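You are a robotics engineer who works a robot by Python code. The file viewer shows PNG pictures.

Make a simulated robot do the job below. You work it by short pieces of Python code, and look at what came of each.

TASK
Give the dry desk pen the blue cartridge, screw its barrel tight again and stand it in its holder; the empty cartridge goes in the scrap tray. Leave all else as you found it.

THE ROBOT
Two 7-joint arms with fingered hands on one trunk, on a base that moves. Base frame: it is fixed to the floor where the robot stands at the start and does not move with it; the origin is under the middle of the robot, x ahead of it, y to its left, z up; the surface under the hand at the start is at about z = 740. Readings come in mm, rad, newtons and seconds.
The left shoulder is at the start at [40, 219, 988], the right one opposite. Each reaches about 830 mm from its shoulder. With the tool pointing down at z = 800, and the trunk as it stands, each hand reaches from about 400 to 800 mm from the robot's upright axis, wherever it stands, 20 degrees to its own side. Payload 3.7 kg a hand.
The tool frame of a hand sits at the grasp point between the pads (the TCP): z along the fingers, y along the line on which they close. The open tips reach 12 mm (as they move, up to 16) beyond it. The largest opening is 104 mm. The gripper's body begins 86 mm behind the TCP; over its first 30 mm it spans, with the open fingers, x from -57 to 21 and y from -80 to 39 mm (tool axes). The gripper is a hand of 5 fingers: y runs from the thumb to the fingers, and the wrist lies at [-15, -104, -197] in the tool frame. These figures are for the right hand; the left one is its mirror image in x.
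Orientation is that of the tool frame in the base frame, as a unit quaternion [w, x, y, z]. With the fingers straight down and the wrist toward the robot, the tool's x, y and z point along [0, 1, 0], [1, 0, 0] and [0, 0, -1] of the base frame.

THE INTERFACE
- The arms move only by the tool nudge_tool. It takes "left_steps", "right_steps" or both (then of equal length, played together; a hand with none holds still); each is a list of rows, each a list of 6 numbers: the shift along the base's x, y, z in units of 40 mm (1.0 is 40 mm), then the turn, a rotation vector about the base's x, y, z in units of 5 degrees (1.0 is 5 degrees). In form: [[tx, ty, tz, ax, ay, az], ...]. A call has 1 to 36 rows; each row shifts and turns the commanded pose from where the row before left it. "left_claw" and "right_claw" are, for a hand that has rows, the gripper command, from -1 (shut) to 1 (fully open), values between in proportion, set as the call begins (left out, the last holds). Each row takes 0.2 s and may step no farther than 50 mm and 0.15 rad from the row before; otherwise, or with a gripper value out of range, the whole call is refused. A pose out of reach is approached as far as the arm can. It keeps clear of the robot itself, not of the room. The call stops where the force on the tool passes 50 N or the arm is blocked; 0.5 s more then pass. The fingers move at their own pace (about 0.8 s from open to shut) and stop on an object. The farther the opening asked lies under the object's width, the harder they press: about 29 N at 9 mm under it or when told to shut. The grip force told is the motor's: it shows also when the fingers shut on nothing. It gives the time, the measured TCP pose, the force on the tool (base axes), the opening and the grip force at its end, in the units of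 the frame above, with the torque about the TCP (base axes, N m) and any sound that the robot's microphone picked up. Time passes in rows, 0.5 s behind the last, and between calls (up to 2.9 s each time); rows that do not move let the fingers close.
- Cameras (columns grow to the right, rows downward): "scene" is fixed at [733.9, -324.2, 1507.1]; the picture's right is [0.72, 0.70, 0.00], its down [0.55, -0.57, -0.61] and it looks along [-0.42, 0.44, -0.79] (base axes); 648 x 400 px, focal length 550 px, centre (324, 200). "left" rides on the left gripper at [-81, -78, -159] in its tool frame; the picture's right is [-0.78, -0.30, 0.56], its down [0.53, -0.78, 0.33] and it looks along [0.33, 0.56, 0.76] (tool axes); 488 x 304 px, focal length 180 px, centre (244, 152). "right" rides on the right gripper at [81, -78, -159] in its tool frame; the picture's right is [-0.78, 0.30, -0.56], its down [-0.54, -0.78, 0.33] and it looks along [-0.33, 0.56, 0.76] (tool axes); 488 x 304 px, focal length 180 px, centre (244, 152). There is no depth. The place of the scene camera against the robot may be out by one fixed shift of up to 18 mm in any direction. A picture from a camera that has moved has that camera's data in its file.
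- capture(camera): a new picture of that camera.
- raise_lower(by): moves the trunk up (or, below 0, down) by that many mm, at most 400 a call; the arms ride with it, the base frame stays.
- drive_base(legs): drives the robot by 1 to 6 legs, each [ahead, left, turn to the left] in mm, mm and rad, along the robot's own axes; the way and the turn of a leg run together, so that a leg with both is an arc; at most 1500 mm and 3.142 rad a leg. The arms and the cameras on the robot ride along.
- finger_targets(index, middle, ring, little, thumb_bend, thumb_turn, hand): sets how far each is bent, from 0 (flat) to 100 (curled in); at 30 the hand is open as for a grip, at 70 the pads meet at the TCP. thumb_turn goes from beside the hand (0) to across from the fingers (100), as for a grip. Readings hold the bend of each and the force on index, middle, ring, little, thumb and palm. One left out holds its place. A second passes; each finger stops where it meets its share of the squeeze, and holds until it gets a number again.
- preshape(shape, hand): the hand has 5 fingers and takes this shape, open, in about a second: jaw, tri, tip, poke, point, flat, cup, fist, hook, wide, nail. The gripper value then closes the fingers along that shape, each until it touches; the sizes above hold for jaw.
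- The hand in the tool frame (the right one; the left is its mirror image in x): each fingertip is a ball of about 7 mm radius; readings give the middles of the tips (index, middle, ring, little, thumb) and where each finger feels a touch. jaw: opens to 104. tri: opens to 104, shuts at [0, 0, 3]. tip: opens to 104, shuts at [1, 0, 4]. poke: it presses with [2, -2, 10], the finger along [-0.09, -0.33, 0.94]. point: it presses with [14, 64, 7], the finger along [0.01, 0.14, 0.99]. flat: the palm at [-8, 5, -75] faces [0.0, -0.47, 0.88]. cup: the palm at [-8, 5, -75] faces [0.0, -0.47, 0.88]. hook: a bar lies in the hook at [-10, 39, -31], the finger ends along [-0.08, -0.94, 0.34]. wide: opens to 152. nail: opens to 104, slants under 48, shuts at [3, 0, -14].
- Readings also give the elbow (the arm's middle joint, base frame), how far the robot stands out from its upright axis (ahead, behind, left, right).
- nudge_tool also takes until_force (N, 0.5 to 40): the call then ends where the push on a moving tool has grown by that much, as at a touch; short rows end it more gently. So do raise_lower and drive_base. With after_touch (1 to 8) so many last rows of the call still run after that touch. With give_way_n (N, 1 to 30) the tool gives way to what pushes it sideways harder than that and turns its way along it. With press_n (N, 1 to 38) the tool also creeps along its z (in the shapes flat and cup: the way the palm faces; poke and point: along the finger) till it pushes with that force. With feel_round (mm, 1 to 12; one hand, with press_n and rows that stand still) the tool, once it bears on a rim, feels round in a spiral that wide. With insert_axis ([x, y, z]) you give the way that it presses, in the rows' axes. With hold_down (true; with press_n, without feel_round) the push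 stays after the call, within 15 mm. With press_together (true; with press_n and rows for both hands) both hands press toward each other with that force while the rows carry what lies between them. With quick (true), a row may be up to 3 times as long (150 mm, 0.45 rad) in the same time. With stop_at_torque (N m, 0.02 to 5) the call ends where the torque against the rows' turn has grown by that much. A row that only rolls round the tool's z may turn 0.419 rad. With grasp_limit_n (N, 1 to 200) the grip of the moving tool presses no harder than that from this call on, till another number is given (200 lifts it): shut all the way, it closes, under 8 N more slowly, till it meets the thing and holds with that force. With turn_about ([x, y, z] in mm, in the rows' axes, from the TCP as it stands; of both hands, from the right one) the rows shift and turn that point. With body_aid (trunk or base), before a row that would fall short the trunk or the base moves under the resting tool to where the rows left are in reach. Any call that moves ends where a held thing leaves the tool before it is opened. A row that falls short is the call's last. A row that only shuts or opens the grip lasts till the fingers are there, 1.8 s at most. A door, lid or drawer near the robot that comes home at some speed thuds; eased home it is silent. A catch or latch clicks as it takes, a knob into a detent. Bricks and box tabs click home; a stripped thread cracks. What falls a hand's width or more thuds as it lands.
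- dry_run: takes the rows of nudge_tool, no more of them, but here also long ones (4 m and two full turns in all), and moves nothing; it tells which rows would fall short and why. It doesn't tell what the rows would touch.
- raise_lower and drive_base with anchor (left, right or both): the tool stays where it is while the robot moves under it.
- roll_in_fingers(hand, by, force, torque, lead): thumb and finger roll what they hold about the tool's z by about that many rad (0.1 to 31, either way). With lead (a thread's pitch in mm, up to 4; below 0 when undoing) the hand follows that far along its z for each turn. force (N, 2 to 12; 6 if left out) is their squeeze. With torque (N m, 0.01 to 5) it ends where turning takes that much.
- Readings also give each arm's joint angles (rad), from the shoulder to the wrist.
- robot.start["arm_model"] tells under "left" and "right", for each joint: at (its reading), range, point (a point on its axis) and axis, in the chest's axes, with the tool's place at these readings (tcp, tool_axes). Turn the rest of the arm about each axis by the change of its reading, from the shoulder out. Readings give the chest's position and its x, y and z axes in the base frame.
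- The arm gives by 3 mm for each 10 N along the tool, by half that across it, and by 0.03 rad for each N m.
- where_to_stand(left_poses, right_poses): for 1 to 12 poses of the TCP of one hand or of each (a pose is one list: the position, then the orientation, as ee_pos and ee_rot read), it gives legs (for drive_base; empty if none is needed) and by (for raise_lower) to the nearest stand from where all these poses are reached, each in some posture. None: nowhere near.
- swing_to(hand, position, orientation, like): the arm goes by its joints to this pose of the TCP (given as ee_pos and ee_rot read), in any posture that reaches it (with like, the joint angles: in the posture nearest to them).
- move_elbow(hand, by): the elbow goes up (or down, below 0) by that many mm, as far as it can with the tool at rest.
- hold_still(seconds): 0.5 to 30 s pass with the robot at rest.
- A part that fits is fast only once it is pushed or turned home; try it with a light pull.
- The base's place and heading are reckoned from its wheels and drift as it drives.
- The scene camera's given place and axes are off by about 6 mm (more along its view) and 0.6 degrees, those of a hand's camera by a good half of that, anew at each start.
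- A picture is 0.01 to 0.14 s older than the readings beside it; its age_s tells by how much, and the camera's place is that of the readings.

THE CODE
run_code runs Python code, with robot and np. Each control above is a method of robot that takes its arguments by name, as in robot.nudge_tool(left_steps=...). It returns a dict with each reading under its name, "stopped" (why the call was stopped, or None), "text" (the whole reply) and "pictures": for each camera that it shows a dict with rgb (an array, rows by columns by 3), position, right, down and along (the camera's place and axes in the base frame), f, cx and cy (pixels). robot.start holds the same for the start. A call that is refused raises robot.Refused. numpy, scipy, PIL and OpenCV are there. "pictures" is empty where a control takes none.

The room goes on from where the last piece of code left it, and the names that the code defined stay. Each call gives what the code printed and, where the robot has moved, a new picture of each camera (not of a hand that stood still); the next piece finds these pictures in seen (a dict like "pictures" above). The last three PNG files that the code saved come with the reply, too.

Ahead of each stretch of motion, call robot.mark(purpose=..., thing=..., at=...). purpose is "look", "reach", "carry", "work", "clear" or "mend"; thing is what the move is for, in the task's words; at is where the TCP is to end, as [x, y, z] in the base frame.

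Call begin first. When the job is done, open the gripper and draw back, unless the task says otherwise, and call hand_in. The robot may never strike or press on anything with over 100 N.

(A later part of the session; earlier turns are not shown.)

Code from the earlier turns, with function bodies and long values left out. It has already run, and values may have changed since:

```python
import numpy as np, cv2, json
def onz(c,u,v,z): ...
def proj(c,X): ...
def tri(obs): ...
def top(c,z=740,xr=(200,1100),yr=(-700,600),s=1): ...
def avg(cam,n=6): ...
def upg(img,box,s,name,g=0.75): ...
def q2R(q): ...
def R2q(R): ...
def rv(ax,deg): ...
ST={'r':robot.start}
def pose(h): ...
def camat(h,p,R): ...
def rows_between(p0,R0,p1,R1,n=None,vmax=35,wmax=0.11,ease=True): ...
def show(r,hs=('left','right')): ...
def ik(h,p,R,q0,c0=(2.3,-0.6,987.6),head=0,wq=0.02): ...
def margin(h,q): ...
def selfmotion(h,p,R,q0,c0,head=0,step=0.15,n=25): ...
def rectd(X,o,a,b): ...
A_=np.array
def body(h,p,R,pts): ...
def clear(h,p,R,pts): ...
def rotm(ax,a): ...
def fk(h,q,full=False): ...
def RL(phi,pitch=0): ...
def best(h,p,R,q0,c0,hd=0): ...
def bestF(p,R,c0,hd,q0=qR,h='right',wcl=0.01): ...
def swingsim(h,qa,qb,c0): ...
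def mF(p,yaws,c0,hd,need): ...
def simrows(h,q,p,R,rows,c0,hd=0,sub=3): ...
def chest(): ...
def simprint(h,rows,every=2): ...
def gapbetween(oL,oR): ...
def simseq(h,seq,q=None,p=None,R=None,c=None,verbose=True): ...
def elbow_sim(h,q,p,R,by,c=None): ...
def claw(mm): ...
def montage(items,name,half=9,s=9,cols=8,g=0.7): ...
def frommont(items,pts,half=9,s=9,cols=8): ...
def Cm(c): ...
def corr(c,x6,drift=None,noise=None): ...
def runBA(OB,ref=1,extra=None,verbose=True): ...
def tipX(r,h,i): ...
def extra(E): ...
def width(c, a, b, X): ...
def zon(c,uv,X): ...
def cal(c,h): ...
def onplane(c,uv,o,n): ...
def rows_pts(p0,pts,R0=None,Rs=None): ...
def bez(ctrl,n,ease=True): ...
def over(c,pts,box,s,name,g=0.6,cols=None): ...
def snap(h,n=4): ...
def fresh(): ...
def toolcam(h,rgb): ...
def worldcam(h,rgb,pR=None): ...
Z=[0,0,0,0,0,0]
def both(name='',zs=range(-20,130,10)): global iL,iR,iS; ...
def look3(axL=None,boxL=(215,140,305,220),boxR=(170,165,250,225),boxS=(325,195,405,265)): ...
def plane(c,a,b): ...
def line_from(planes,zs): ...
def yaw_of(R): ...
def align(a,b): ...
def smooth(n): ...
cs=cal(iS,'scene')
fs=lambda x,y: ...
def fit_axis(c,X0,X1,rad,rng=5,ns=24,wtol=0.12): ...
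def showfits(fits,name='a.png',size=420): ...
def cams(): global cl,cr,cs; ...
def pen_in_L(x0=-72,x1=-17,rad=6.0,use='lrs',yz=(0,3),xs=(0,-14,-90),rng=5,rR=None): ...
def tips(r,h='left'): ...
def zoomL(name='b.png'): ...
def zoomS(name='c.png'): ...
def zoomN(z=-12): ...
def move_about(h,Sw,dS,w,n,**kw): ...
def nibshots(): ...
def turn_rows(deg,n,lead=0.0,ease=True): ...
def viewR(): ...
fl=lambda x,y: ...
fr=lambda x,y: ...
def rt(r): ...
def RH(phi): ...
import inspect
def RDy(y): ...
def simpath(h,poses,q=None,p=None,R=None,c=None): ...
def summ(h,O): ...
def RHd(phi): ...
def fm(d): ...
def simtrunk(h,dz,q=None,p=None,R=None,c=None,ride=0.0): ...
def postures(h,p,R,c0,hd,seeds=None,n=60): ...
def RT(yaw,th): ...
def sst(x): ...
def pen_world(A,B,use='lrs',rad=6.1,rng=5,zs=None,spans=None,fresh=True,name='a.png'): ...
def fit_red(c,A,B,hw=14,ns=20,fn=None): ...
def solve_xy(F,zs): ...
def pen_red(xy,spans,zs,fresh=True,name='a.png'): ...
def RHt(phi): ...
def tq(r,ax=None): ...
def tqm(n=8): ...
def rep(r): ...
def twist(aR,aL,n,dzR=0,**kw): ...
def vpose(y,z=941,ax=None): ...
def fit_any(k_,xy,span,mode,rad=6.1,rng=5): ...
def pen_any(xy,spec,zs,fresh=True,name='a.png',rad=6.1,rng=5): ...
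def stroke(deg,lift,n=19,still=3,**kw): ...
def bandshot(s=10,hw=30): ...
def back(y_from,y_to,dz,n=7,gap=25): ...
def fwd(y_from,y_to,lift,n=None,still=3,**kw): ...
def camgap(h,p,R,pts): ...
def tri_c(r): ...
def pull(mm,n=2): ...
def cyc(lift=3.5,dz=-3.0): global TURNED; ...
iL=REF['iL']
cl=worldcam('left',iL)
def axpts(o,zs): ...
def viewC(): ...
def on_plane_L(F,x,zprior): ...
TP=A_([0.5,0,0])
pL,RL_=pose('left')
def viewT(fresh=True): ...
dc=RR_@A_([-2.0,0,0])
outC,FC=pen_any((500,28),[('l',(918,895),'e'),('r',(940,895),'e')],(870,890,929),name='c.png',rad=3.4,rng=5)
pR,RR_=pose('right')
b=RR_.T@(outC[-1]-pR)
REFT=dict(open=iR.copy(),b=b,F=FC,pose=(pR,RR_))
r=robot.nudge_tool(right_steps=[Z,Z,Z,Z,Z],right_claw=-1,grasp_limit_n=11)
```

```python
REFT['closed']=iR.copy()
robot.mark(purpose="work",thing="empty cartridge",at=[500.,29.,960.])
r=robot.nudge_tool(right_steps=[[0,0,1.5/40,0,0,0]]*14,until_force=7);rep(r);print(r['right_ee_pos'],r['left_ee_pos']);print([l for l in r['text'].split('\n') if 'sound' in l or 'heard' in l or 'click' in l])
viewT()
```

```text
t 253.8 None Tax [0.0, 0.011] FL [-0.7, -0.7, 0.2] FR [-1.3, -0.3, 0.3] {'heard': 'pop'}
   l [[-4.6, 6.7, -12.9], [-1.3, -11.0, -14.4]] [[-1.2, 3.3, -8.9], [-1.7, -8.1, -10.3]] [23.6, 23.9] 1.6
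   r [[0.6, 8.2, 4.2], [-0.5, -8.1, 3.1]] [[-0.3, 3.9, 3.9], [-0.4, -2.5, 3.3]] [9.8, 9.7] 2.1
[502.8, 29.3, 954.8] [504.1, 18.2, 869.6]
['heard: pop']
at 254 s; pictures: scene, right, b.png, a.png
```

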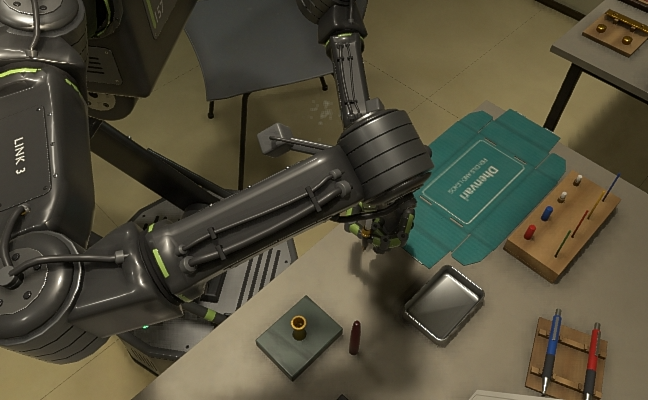

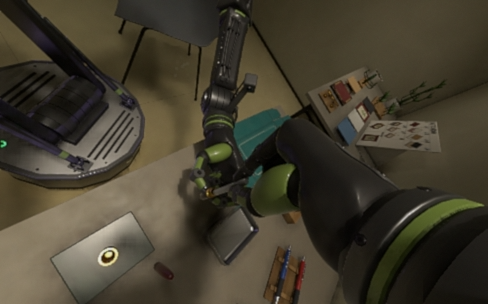

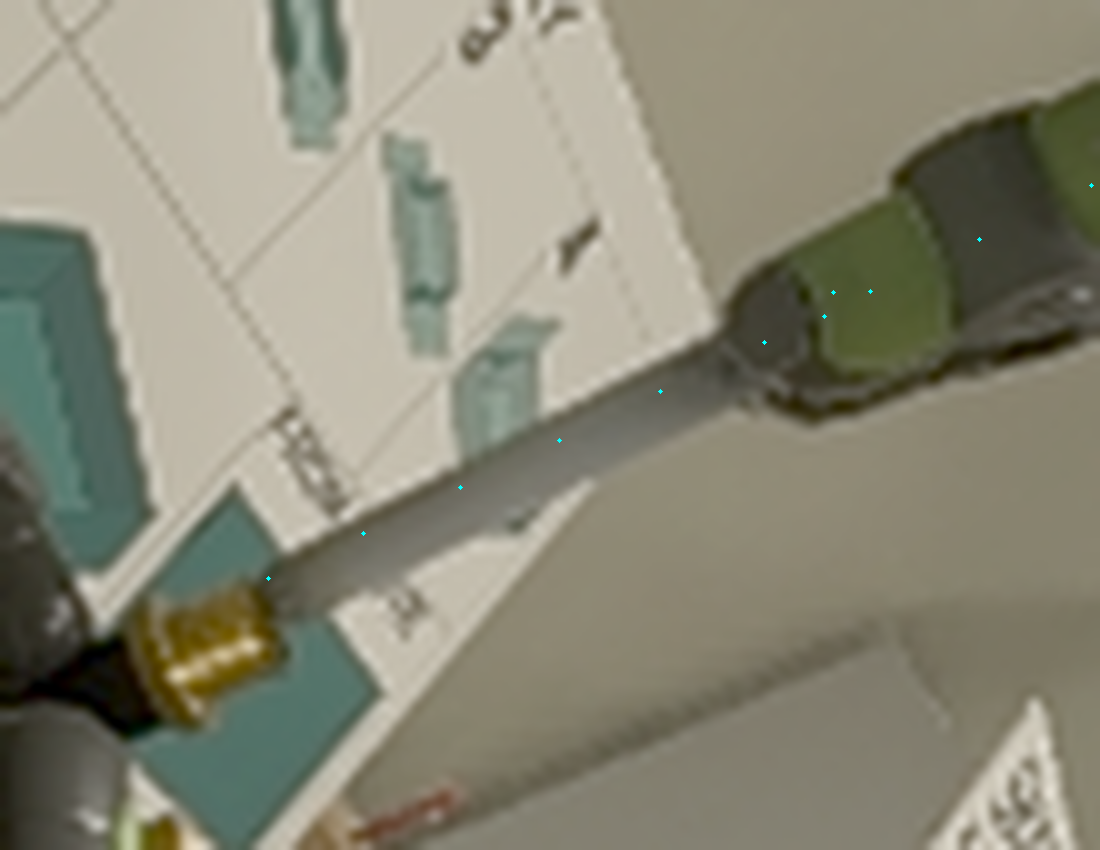

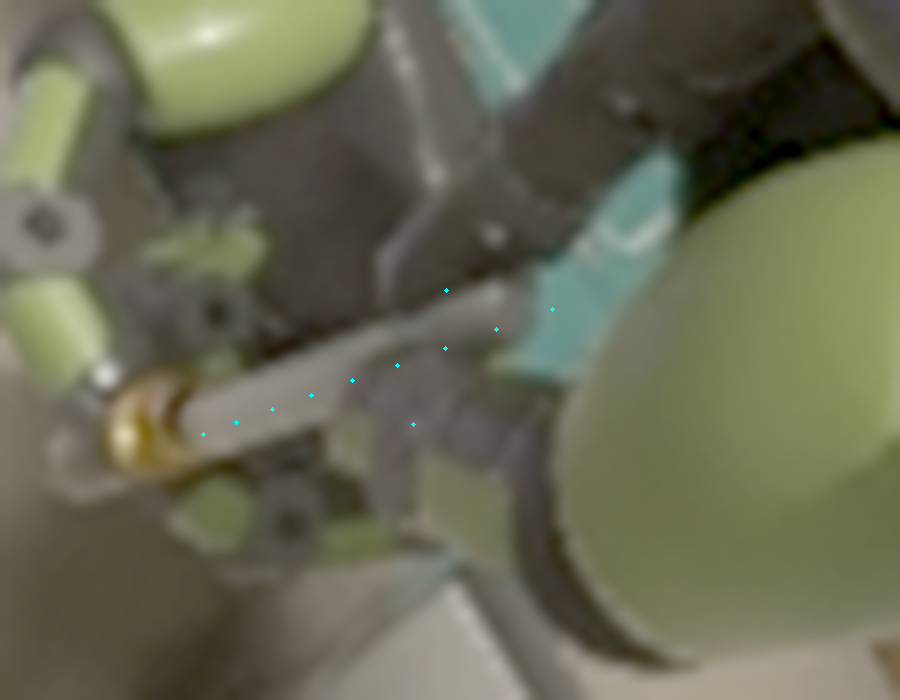

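```python
robot.mark(purpose="carry",thing="empty cartridge",at=[615.,75.,790.])
r=robot.nudge_tool(right_steps=[[0,0,6/40,0,0,0],[0,0,8/40,0,0,0]]);rep(r);print(r['right_ee_pos'])
cams();pR,RR_=pose('right')
over(cl,[pR+RR_@(TP+[0,0,z]) for z in range(0,86,5)],(240,120,340,200),12,'b.png',0.55)
over(toolcam('right',iR),[TP+[0,0,z] for z in range(-20,81,10)],(185,160,265,220),13,'a.png',0.5)
upg(iS['rgb'],(335,205,405,265),14,'c.png',0.55)
```

```text
t 254.7 None Tax [0.023, -0.011] FL [0.4, -0.1, -0.5] FR [0.4, -0.3, 0.2] {}
   l [[-4.6, 6.7, -12.9], [-1.3, -11.0, -14.4]] [[-1.3, 2.8, -9.2], [-2.2, -6.8, -9.3]] [23.6, 23.9] 1.6
   r [[0.6, 8.2, 4.2], [-0.5, -8.1, 3.1]] [[-0.1, 3.6, 4.0], [0.6, -2.8, 3.1]] [9.9, 9.8] 2.1
[501.5, 28.9, 966.6]
at 255 s; pictures: scene, right, b.png, a.png, c.png
```

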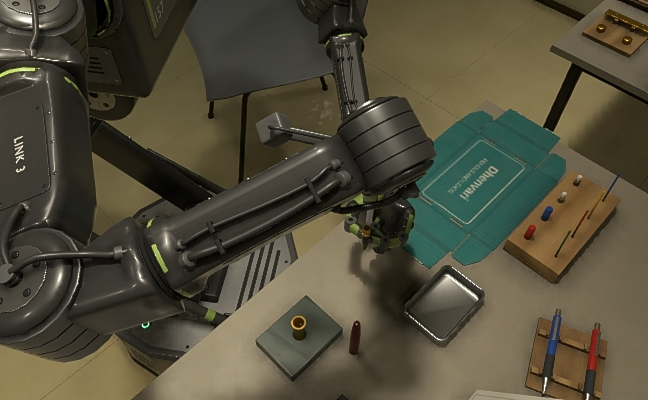

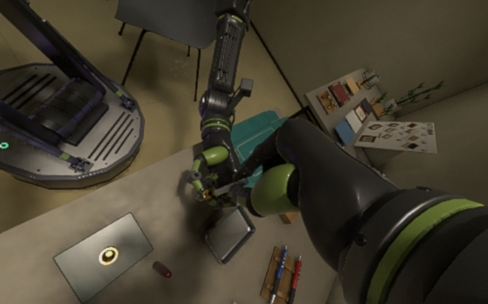

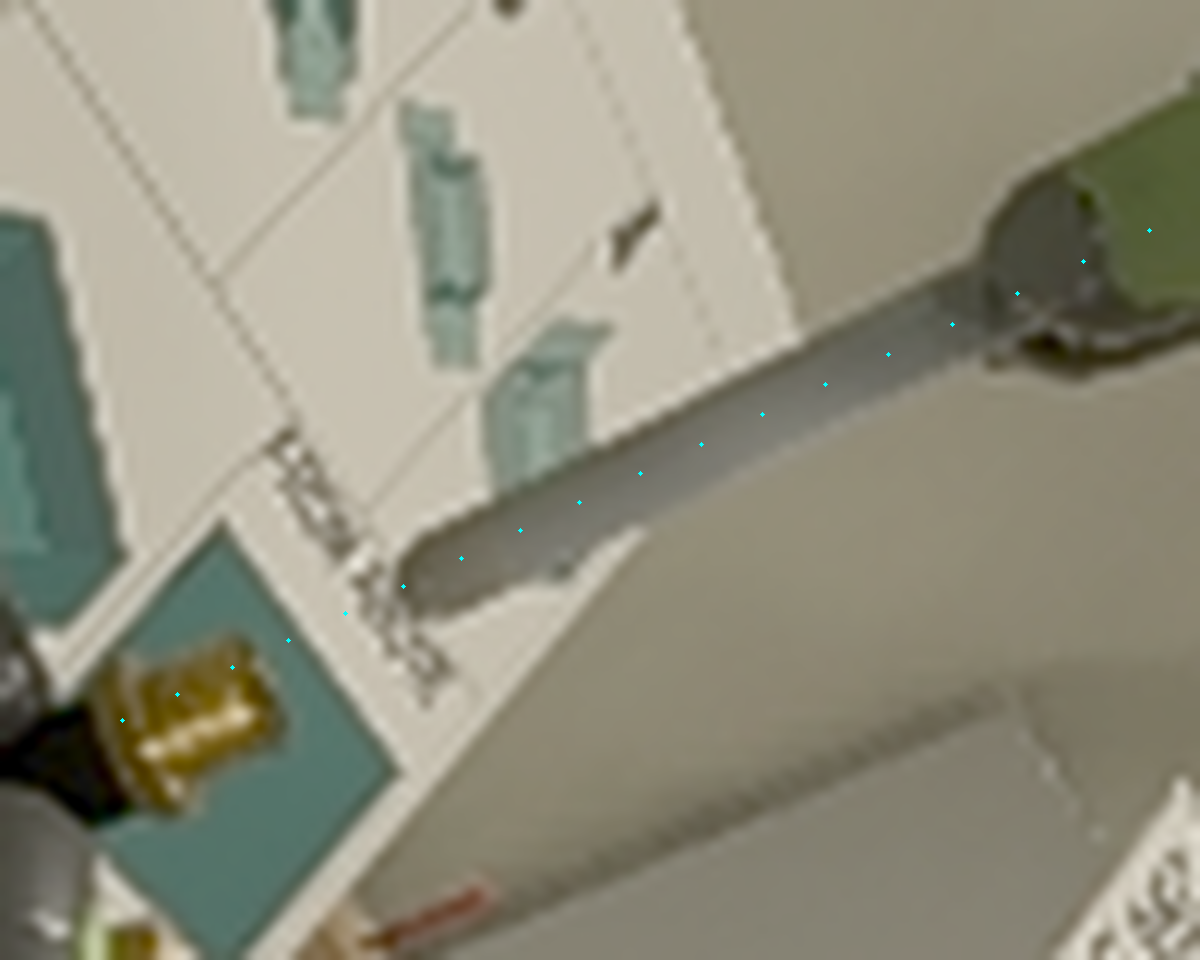

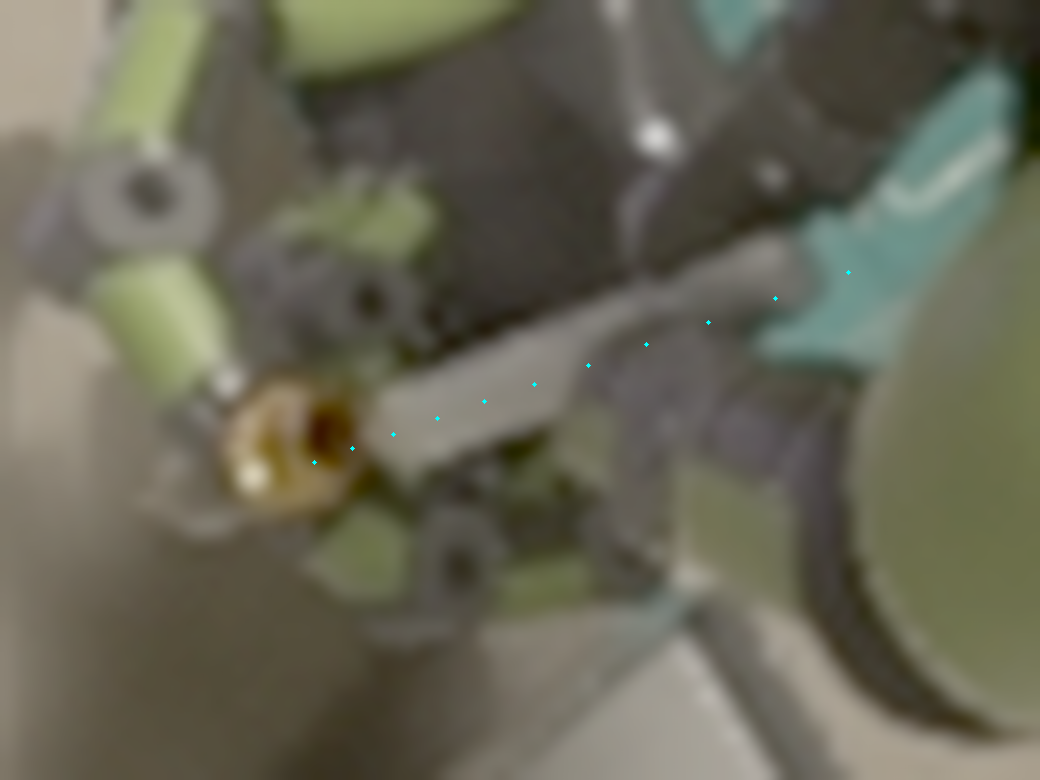

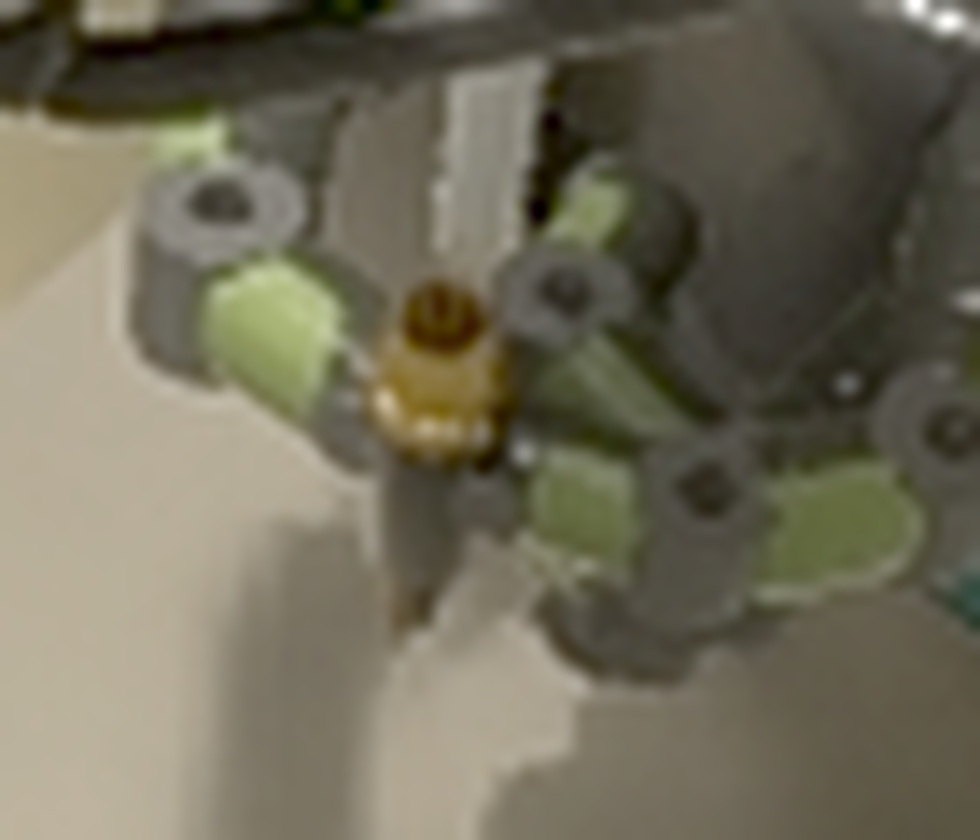

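```python
REFT['free']=iR.copy()
im=cs['rgb'];x0,y0=390,250
upg(im,(x0,y0,x0+110,y0+110),9,'a.png',0.6)
for uv in [(449.5,265.5),(485,296),(441,346.5),(403,310.5)]: print(uv,onz(cs,uv,760).round(1))
pL,RL_=pose('left');qL=ik('left',pL,RL_,ST['r']['left_joint angles'],*chest())
for yw,end in [(45,(640,58)),(60,(640,62)),(20,(630,55))]:
    R=RDy(yw);e=A_([*end,775.]);s=e+R@[52,0,0];s[2]=804
    O=simpath('right',[(A_([560,55,965.]),RDy(90)),(s+[0,0,80],R),(s,R),(e,R)]);print(yw,s.round(),e,fm(summ('right',O)))
    print(gapbetween([(None,0,qL[2],pL,RL_)]*len(O),O))
    print([round(float((np.linalg.norm(body('right',o[3],o[4],o[2])[:,:3]-[565,-56,830],axis=1)-body('right',o[3],o[4],o[2])[:,3]).min())) for o in O[-4:]])
```

```text
Traceback (most recent call last):
  File "code117", line 4, in <module>
    for uv in [(449.5,265.5),(485,296),(441,346.5),(403,310.5)]: print(uv,onz(cs,uv,760).round(1))
                                                                          ~~~^^^^^^^^^^^
TypeError: onz() missing 1 required positional argument: 'z'
at 255 s; pictures: a.png
```

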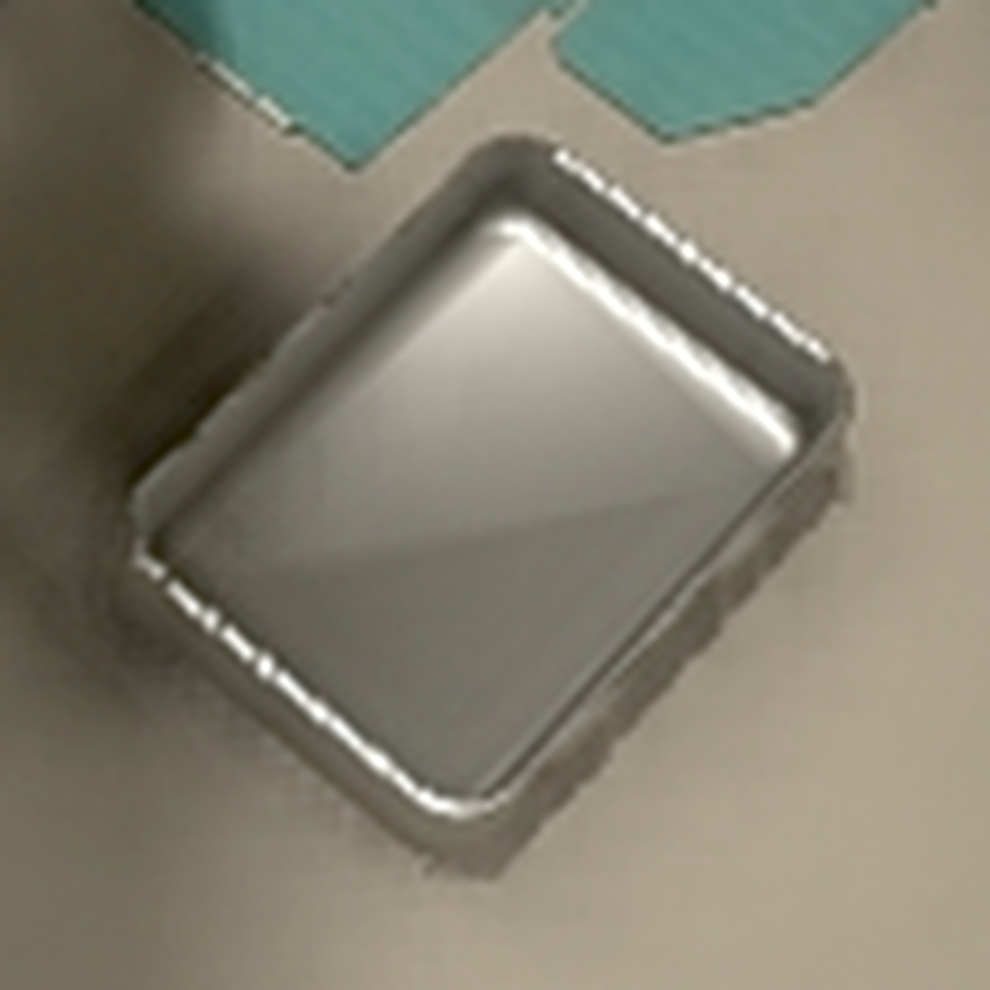

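```python
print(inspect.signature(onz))
for uv in [(510,115),(870,390),(470,835),(110,530)]: print(uv,onz(cs,x0+uv[0]/9,y0+uv[1]/9,760).round(1))
print('barrel foot',onz(cs,354,351.5,740).round(1))
pL,RL_=pose('left');qL=ik('left',pL,RL_,ST['r']['left_joint angles'],*chest())
for yw,end in [(45,(640,62)),(60,(640,66)),(20,(630,60))]:
    R=RDy(yw);e=A_([*end,775.]);s=e+R@[52,0,0];s[2]=804
    O=simpath('right',[(A_([560,55,965.]),RDy(90)),(s+[0,0,80],R),(s,R),(e,R)]);print(yw,s.round(),e,fm(summ('right',O)))
    print(gapbetween([(None,0,qL[2],pL,RL_)]*len(O),O))
    print([round(float((np.linalg.norm(body('right',o[3],o[4],o[2])[:,:3]-[565,-56,830],axis=1)-body('right',o[3],o[4],o[2])[:,3]).min())) for o in O[-4:]])
```

```text
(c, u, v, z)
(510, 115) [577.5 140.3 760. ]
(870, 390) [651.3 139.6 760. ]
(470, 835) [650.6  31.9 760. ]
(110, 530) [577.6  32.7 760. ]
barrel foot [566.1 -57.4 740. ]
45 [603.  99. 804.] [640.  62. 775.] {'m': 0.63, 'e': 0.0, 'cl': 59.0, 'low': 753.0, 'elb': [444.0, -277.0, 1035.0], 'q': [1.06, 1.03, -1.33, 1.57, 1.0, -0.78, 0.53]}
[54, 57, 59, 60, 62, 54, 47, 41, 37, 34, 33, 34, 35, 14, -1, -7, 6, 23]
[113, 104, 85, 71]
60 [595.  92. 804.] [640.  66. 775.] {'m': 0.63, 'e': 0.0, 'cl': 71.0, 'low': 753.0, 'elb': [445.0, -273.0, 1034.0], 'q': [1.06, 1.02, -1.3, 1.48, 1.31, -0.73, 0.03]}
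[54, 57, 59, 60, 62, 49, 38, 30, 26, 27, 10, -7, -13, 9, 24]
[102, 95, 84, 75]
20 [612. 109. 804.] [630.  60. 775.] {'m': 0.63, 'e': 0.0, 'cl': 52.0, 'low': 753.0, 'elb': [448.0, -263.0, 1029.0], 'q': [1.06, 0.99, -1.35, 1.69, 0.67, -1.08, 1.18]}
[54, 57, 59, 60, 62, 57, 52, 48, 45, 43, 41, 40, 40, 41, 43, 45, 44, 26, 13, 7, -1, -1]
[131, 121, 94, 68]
at 255 s; pictures: none, as the robot has not moved
```

```python
pR,RR_=pose('right');pL,RL_=pose('left');YT=25;R=RDy(YT)
s=A_([604,112,812.]);n=17;ss=smooth(n)
pts=bez([pR,pR+[60,35,10],A_([604,108,960.]),s],n);Rs=[RDy(120+(YT-120)*min(1,k/0.92)) for k in ss]
rowsR=rows_pts(pR,pts,RR_,Rs);print(np.linalg.norm(A_(rowsR)[:,3:],axis=1).max())
rowsL=[Z]*1+rows_between(pL,RL_,pL+[-62,18,10],RL_,n=9);rowsL+=[Z]*(n-len(rowsL))
oR=simprint('right',rowsR,4);oL=simprint('left',rowsL,8);print(gapbetween(oL,oR))
O=simpath('right',[(s+R@[-49,0,0]+[0,0,-35],R)],oR[-1][0],s,R);print(gapbetween([oL[-1]]*len(O),O))
d=robot.dry_run(left_steps=rowsL,right_steps=rowsR);print(d['text'])
if 'every row is in reach' in d['text'] and min(gapbetween(oL,oR))>25 and np.linalg.norm(A_(rowsR)[:,3:],axis=1).max()<1.7:
    robot.mark(purpose="carry",thing="empty cartridge",at=[625.,67.,777.])
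    r=robot.nudge_tool(left_steps=rowsL,right_steps=rowsR);rep(r);show(r)
```

```text
1.5174913052327936
0 [509.  33. 968.] [ 1.3   1.17 -1.07  1.75  1.99 -1.4  -0.84] m 0.61 e 0.0 elb [ 440. -307. 1090.] wr [ 569.  -54. 1165.] cl 144 low 946
4 [552.  63. 965.] [ 1.33  1.13 -1.11  1.71  1.79 -1.24 -0.48] m 0.76 e 0.0 elb [ 447. -295. 1091.] wr [ 574.  -40. 1162.] cl 141 low 943
8 [590.  96. 921.] [ 1.3   1.06 -1.21  1.74  1.37 -1.07  0.16] m 0.77 e 0.0 elb [ 454. -276. 1080.] wr [ 559.   -5. 1119.] cl 131 low 899
12 [602. 109. 857.] [ 1.2   0.96 -1.29  1.78  0.88 -1.14  0.87] m 0.74 e 0.0 elb [ 459. -250. 1053.] wr [ 527.   36. 1055.] cl 120 low 835
16 [604. 112. 812.] [ 1.13  0.89 -1.32  1.74  0.71 -1.19  1.13] m 0.78 e 0.0 elb [ 458. -233. 1031.] wr [ 516.   54. 1009.] cl 116 low 790
0 [504.  18. 870.] [ 0.97 -0.02 -1.73  1.1   0.98  0.5   1.77] m 0.38 e 0.0 elb [134. 331. 936.] wr [359. 182. 821.] cl 183 low 763
8 [445.  35. 879.] [ 0.88  0.19 -1.64  1.43  1.02  0.39  1.58] m 0.59 e 0.0 elb [ 82. 375. 917.] wr [300. 199. 831.] cl 242 low 790
16 [442.  36. 880.] [ 0.88  0.2  -1.63  1.45  1.02  0.39  1.57] m 0.6 e 0.0 elb [ 79. 377. 916.] wr [297. 200. 831.] cl 245 low 803
[55, 58, 61, 61, 63, 67, 71, 75, 78, 79, 69, 61, 54, 49, 47, 46, 45]
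[41, 38]
every row is in reach
left fingertips at the last pose, as now bent (base frame): [[446.0, 52.0, 882.0], [428.0, 91.0, 862.0], [424.0, 94.0, 844.0], [423.0, 97.0, 831.0], [428.0, 50.0, 880.0]]
right fingertips at the last pose, as now bent (base frame): [[611.0, 117.0, 809.0], [606.0, 105.0, 871.0], [610.0, 88.0, 878.0], [615.0, 77.0, 884.0], [596.0, 109.0, 810.0]]
t 258.5 None Tax [-0.012, -0.029] FL [0.3, -0.2, -0.8] FR [0.1, -0.1, 0.3] {}
   l [[-4.6, 6.7, -12.9], [-1.3, -11.0, -14.4]] [[-1.5, 3.0, -8.5], [-1.3, -6.0, -11.8]] [24.3, 24.2] 1.6
   r [[1.7, 9.0, 3.8], [-0.5, -8.1, 3.1]] [[0.8, 3.6, 4.4], [-0.6, -3.2, 2.7]] [4.4, 4.4] 2.5
t 258.5 stopped None
left pos [442.6, 37.3, 880.1] rot [0.597, 0.395, 0.505, -0.483] F [0.3, -0.2, -0.8] T [0.02, -0.02, -0.02] gap 1.6 gf 25.1 ff [24.3, 0.1, 0.0, 0.1, 24.2, 0.0]
right pos [604.8, 111.2, 812.7] rot [0.0, 0.538, 0.843, -0.001] F [0.1, -0.1, 0.3] T [-0.01, 0.02, -0.01] gap 2.5 gf 5.2 ff [4.4, 0.1, 0.1, 0.0, 4.4, 0.0]
   left_touch [[-1.5, 3.0, -8.5], None, None, None, [-1.3, -6.0, -11.8]]
   right_touch [[0.8, 3.6, 4.4], None, None, None, [-0.6, -3.2, 2.7]]
   left joints allow a turn about the tool's z of [1.222, -1.047]
   right joints allow a turn about the tool's z of [2.443, -2.269]
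at 258 s; pictures: scene, right, left
```

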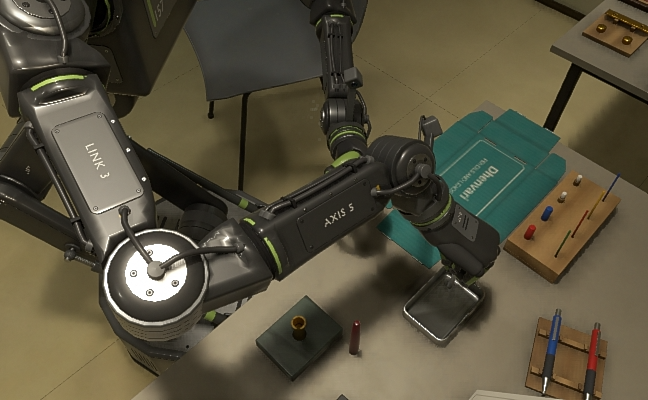

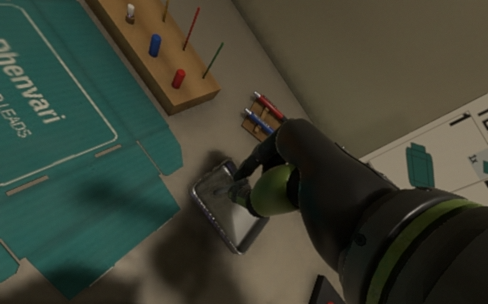

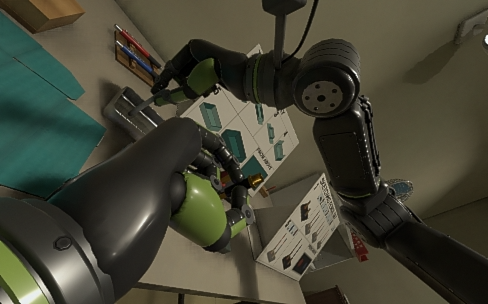

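```python
pR,RR_=pose('right');ux=-RR_[:,0]
desc=[list((ux*0.6+[0,0,-2.0])/40)+[0,0,0]]*7
th=np.radians([0,10,22,34,45,54,60]);arc=[ux*56*np.sin(t)+[0,0,56*(np.cos(t)-1)+3.5*np.sin(t)-0.5*(t>0)] for t in th]
rows=desc+rows_pts(arc[0],arc[1:])
r=robot.nudge_tool(right_steps=rows,until_force=1.3,after_touch=6);rep(r);print(r['right_ee_pos'])
cams();upg(iL,(90,60,200,160),9,'a.png',0.6);upg(iR,(170,130,300,260),7,'b.png',0.6);upg(iS['rgb'],(390,240,500,350),8,'c.png',0.6)
```

```text
t 261.7 stopped in row 12 (right hand): the held thing left the tool; the commanded pose is now the measured one Tax [0.016, 0.056] FL [0.1, -0.3, -0.1] FR [0.0, 0.3, -0.7] {}
   l [[-4.6, 6.7, -12.9], [-1.3, -11.0, -14.4]] [[-1.0, 3.6, -8.5], [-1.3, -5.9, -11.4]] [24.3, 24.1] 1.6
   r [[2.5, 3.8, 3.6], [-0.4, -8.2, 3.9]] None [0.0, 0.1] 0.0
[619.6, 81.1, 793.1]
at 264 s; pictures: scene, right, a.png, b.png, c.png
```

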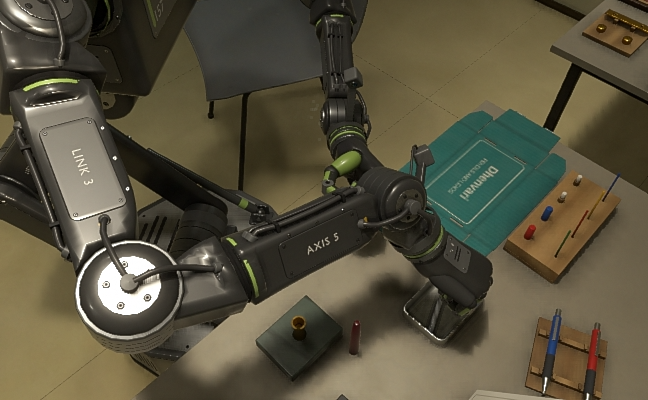

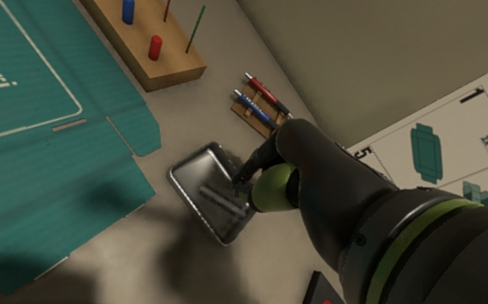

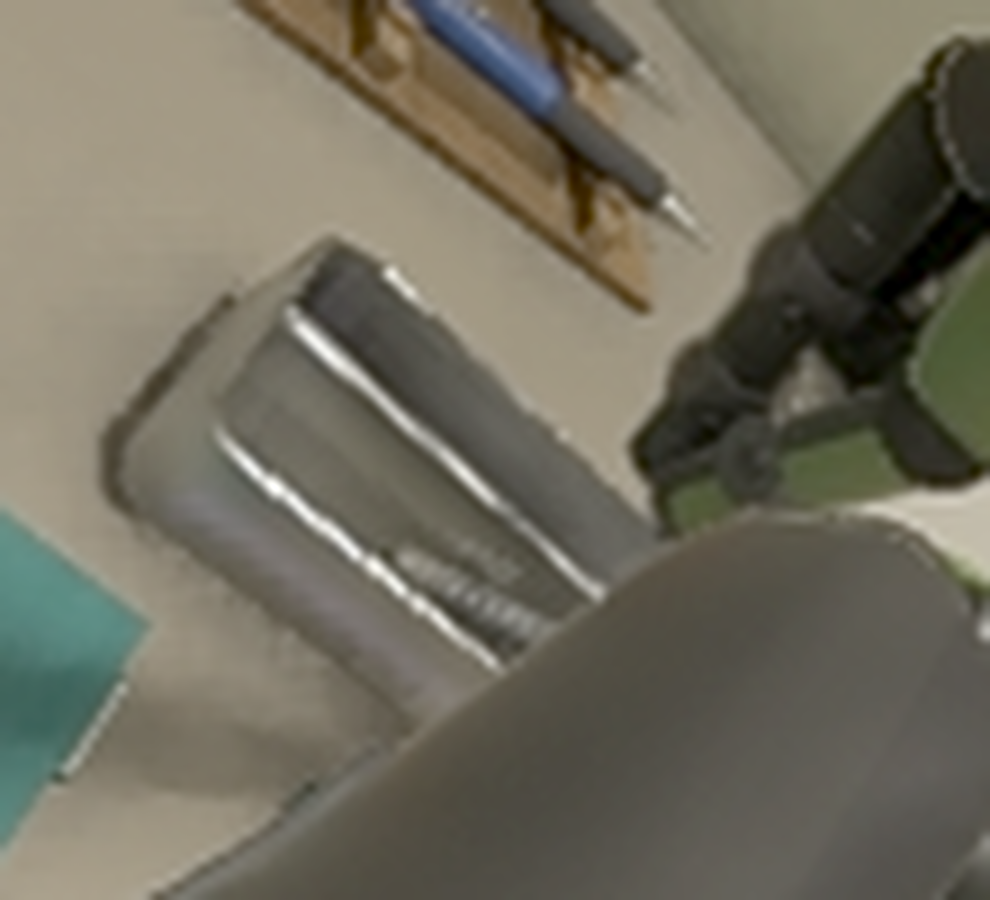

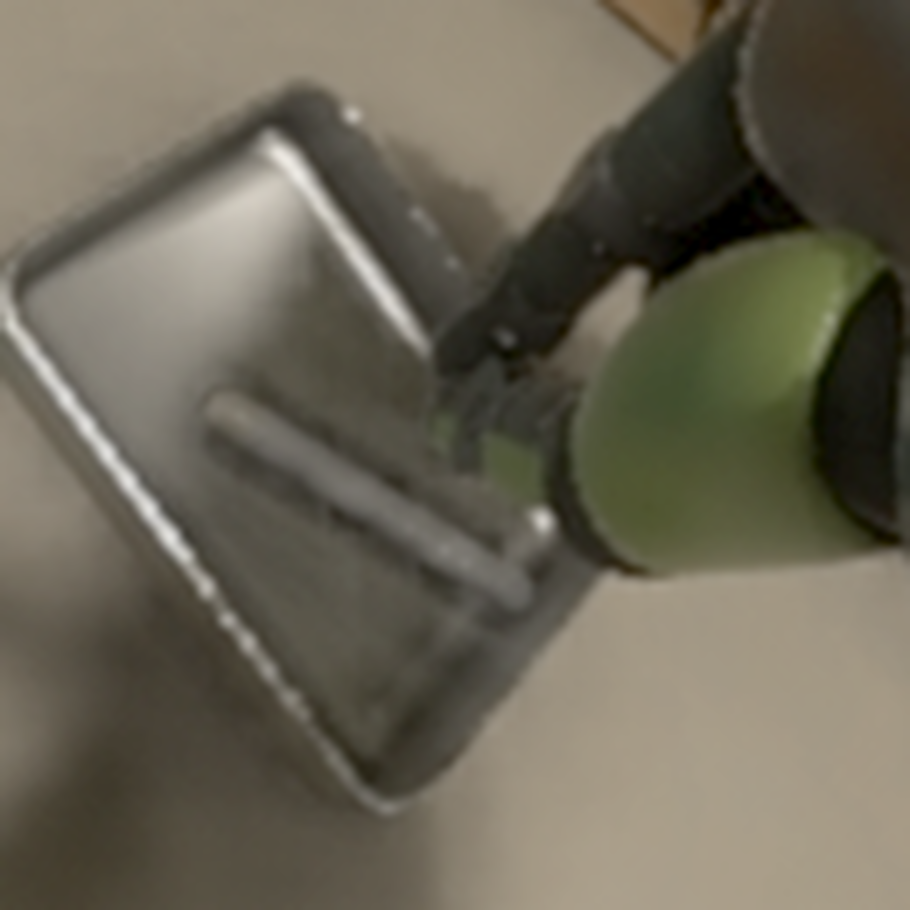

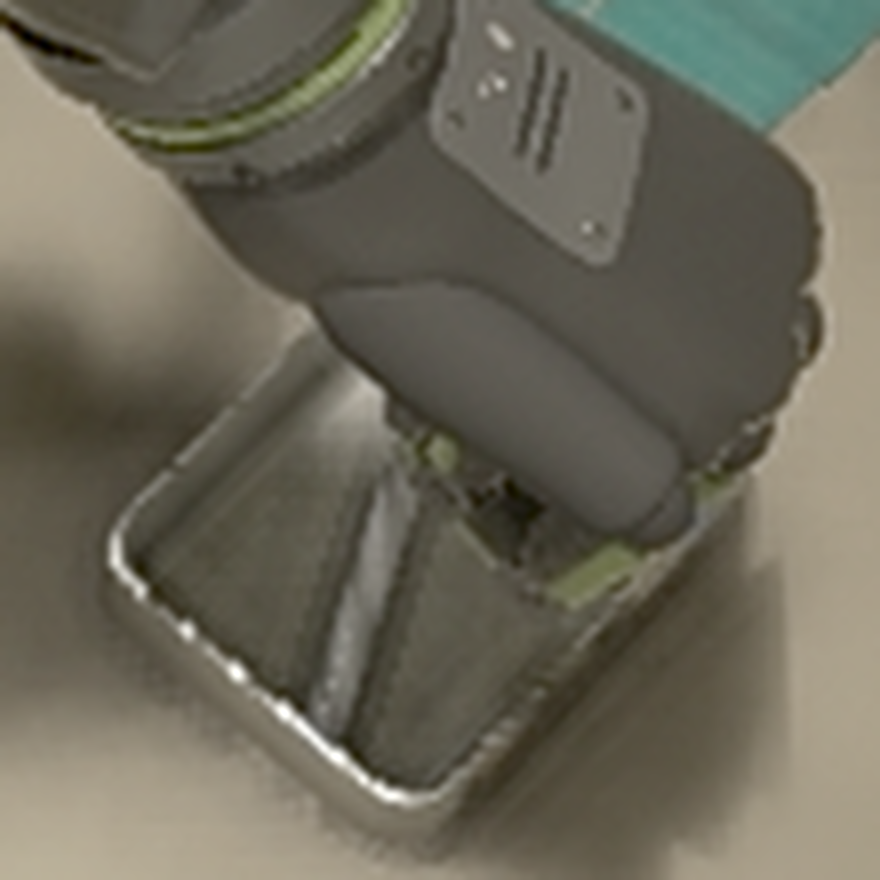

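```python
upg(iL,(130,204,400,304),4,'a.png',0.55)
for uv in [(180,297),(184,300),(160,290),(240,303)]:
    o,d=cl['position'],None
    print(uv,[onz(cl,*uv,z).round() for z in (740,700,400,0)])
print(robot.where_to_stand(right_poses=[[852,-485,800]+[float(v) for v in R2q(RDy(10))],[852,-485,1080]+[float(v) for v in R2q(RDy(10))]])['text'])
print(ST['r']['robot x, y, heading'],ST['r']['trunk travel left (down, up)'],ST['r']['chest position'],ST['r']['stands out'])
RK=A_([852.,-485.])
res=[]
for bx,by in [(60,-300),(100,-260),(100,-320),(100,-380),(115,-300),(150,-320)]:
  for hd in (36,55,70):
    for dz in (245,):
      c0=A_([bx,by,986.+dz])
      for yw in (0,25):
        o=postures('right',A_([*RK,799.]),RDy(yw),c0,hd,n=14)
        if not o: continue
        sm=selfmotion('right',A_([*RK,799.]),RDy(yw),o[0][0],c0,hd,step=0.35,n=9)+o
        sc=[(min(clear('right',[*RK,799.],RDy(yw),pts).values()),margin('right',q),q,pts) for q,pts in sm if margin('right',q)>0.08]
        if sc: b=max(sc,key=lambda x:x[0]);res.append((bx,by,hd,yw,b[0],round(b[1],2),b[2].round(2).tolist(),b[3][3].round().tolist()))
for x in res: print(x)
```

```text
(180, 297) [array([388., -37., 740.]), array([400., -82., 700.]), array([ 485., -422.,  400.]), array([ 599., -875.,    0.])]
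(184, 300) [array([386., -44., 740.]), array([396., -91., 700.]), array([ 478., -443.,  400.]), array([ 586., -911.,   -0.])]
(160, 290) [array([393.,  -3., 740.]), array([405., -42., 700.]), array([ 498., -330.,  400.]), array([ 622., -713.,    0.])]
(240, 303) [array([ 387., -195.,  740.]), array([ 398., -273.,  700.]), array([ 482., -858.,  400.]), array([  593., -1639.,     0.])]
legs: [[75.0, -225.0, 0.0]]
by: 0.0
[1.2, -4.0, 0.62] [-357.0, 115.0] [2.6, 0.4, 1119.6] [595.0, 370.0, 323.0, 542.0]
(60, -300, 36, 0, 22, np.float64(0.11), [1.39, 0.92, -2.46, 0.77, -1.34, 0.24, -2.41], [523.0, -535.0, 1181.0])
(60, -300, 36, 25, 14, np.float64(0.26), [1.24, 0.54, 2.31, 0.52, -1.19, -0.75, -1.35], [522.0, -450.0, 1135.0])
(60, -300, 55, 0, 23, np.float64(0.18), [1.35, 0.74, 2.39, 1.03, -0.96, -0.61, -1.43], [569.0, -345.0, 1170.0])
(60, -300, 55, 25, 20, np.float64(0.21), [1.18, 0.83, 2.36, 0.82, -0.95, -0.93, -1.64], [566.0, -383.0, 1142.0])
(60, -300, 70, 0, 18, np.float64(0.16), [1.0, 0.96, 2.41, 1.04, -0.75, -0.83, -1.35], [576.0, -301.0, 1127.0])
(60, -300, 70, 25, 20, np.float64(0.17), [2.79, 1.61, 1.83, 0.8, -1.94, -0.56, -1.78], [573.0, -452.0, 1200.0])
(100, -260, 36, 0, 23, np.float64(0.22), [1.43, 0.39, 2.35, 1.04, -0.97, -0.57, -1.44], [567.0, -355.0, 1177.0])
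(100, -260, 36, 25, 20, np.float64(0.43), [1.26, 0.45, 2.13, 0.86, -0.87, -0.95, -1.6], [561.0, -383.0, 1136.0])
(100, -260, 55, 0, 23, np.float64(0.12), [2.73, 1.52, 2.44, 1.2, -2.62, 0.13, -1.23], [570.0, -523.0, 1228.0])
(100, -260, 55, 25, 20, np.float64(0.12), [2.84, 1.58, 2.31, 1.01, -2.66, -0.28, -1.57], [565.0, -529.0, 1212.0])
(100, -260, 70, 0, 23, np.float64(0.22), [1.99, 1.43, 2.35, 1.18, -1.1, -0.5, -2.05], [627.0, -374.0, 1232.0])
(100, -260, 70, 25, 20, np.float64(0.25), [2.72, 1.57, 1.67, 0.96, -1.59, -0.71, -2.02], [614.0, -413.0, 1213.0])
(100, -320, 36, 0, 23, np.float64(0.21), [1.45, 0.26, 2.35, 1.09, -0.96, -0.5, -1.39], [558.0, -376.0, 1183.0])
(100, -320, 36, 25, 20, np.float64(0.44), [1.3, 0.31, 2.12, 0.95, -0.86, -0.89, -1.58], [555.0, -398.0, 1143.0])
(100, -320, 55, 0, -24, np.float64(0.16), [0.92, 0.36, 1.83, 1.29, 2.7, 1.01, 2.13], [539.0, -302.0, 1053.0])
(100, -320, 55, 25, 20, np.float64(0.36), [1.21, 0.64, 2.2, 1.14, -0.72, -1.08, -1.73], [595.0, -346.0, 1134.0])
(100, -320, 70, 0, 23, np.float64(0.12), [1.9, 1.28, 2.44, 1.3, -0.88, -0.48, -2.18], [634.0, -389.0, 1243.0])
(100, -320, 70, 25, 20, np.float64(0.26), [2.7, 1.48, 1.87, 1.13, -1.55, -0.55, -2.17], [620.0, -458.0, 1238.0])
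(100, -380, 36, 0, 23, np.float64(0.2), [1.47, 0.15, 2.36, 1.09, -1.01, -0.41, -1.27], [545.0, -403.0, 1186.0])
(100, -380, 36, 25, 20, np.float64(0.46), [1.32, 0.18, 2.11, 0.98, -0.85, -0.82, -1.51], [543.0, -420.0, 1146.0])
(100, -380, 55, 0, 23, np.float64(0.24), [1.45, 0.48, 2.33, 1.33, -0.73, -0.62, -1.56], [587.0, -343.0, 1184.0])
(100, -380, 55, 25, 20, np.float64(0.34), [1.31, 0.53, 2.22, 1.21, -0.75, -0.98, -1.74], [589.0, -366.0, 1152.0])
(100, -380, 70, 0, 23, np.float64(0.26), [1.26, 0.74, 2.31, 1.38, -0.64, -0.82, -1.51], [601.0, -298.0, 1151.0])
(100, -380, 70, 25, 20, np.float64(0.27), [2.7, 1.43, 2.05, 1.24, -1.43, -0.39, -2.35], [622.0, -509.0, 1251.0])
(115, -300, 36, 0, 23, np.float64(0.4), [1.36, 0.19, 2.16, 1.17, -0.81, -0.66, -1.34], [562.0, -340.0, 1157.0])
(115, -300, 36, 25, 20, np.float64(0.42), [1.31, 0.32, 2.14, 1.03, -0.83, -0.94, -1.66], [572.0, -380.0, 1147.0])
(115, -300, 55, 0, -28, np.float64(0.11), [0.88, 0.36, 1.84, 1.34, 2.75, 1.07, 2.09], [549.0, -289.0, 1043.0])
(115, -300, 55, 25, 20, np.float64(0.15), [2.82, 1.53, 2.36, 1.19, -2.38, -0.14, -1.84], [584.0, -565.0, 1227.0])
(115, -300, 70, 0, 23, np.float64(0.17), [1.9, 1.29, 2.39, 1.34, -0.87, -0.55, -2.18], [649.0, -374.0, 1242.0])
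(115, -300, 70, 25, 20, np.float64(0.26), [2.7, 1.48, 1.78, 1.16, -1.47, -0.63, -2.22], [634.0, -440.0, 1239.0])
(150, -320, 36, 0, 23, np.float64(0.35), [1.42, 0.09, 2.21, 1.37, -0.68, -0.68, -1.51], [586.0, -329.0, 1172.0])
(150, -320, 36, 25, 20, np.float64(0.53), [1.23, 0.13, 1.96, 1.26, -0.61, -1.09, -1.64], [580.0, -350.0, 1120.0])
(150, -320, 55, 0, -39, np.float64(0.22), [-0.44, 0.69, 0.68, 1.52, -2.64, 0.99, -2.63], [474.0, -606.0, 1011.0])
(150, -320, 55, 25, 20, np.float64(0.12), [2.69, 1.43, 2.38, 1.4, -1.24, -0.19, -2.88], [625.0, -573.0, 1253.0])
(150, -320, 70, 0, 23, np.float64(0.17), [1.8, 1.17, 2.4, 1.53, -0.69, -0.7, -2.24], [686.0, -354.0, 1243.0])
(150, -320, 70, 25, 20, np.float64(0.27), [2.7, 1.41, 1.79, 1.38, -1.26, -0.65, -2.46], [671.0, -450.0, 1259.0])
at 264 s; pictures: scene, a.png
```

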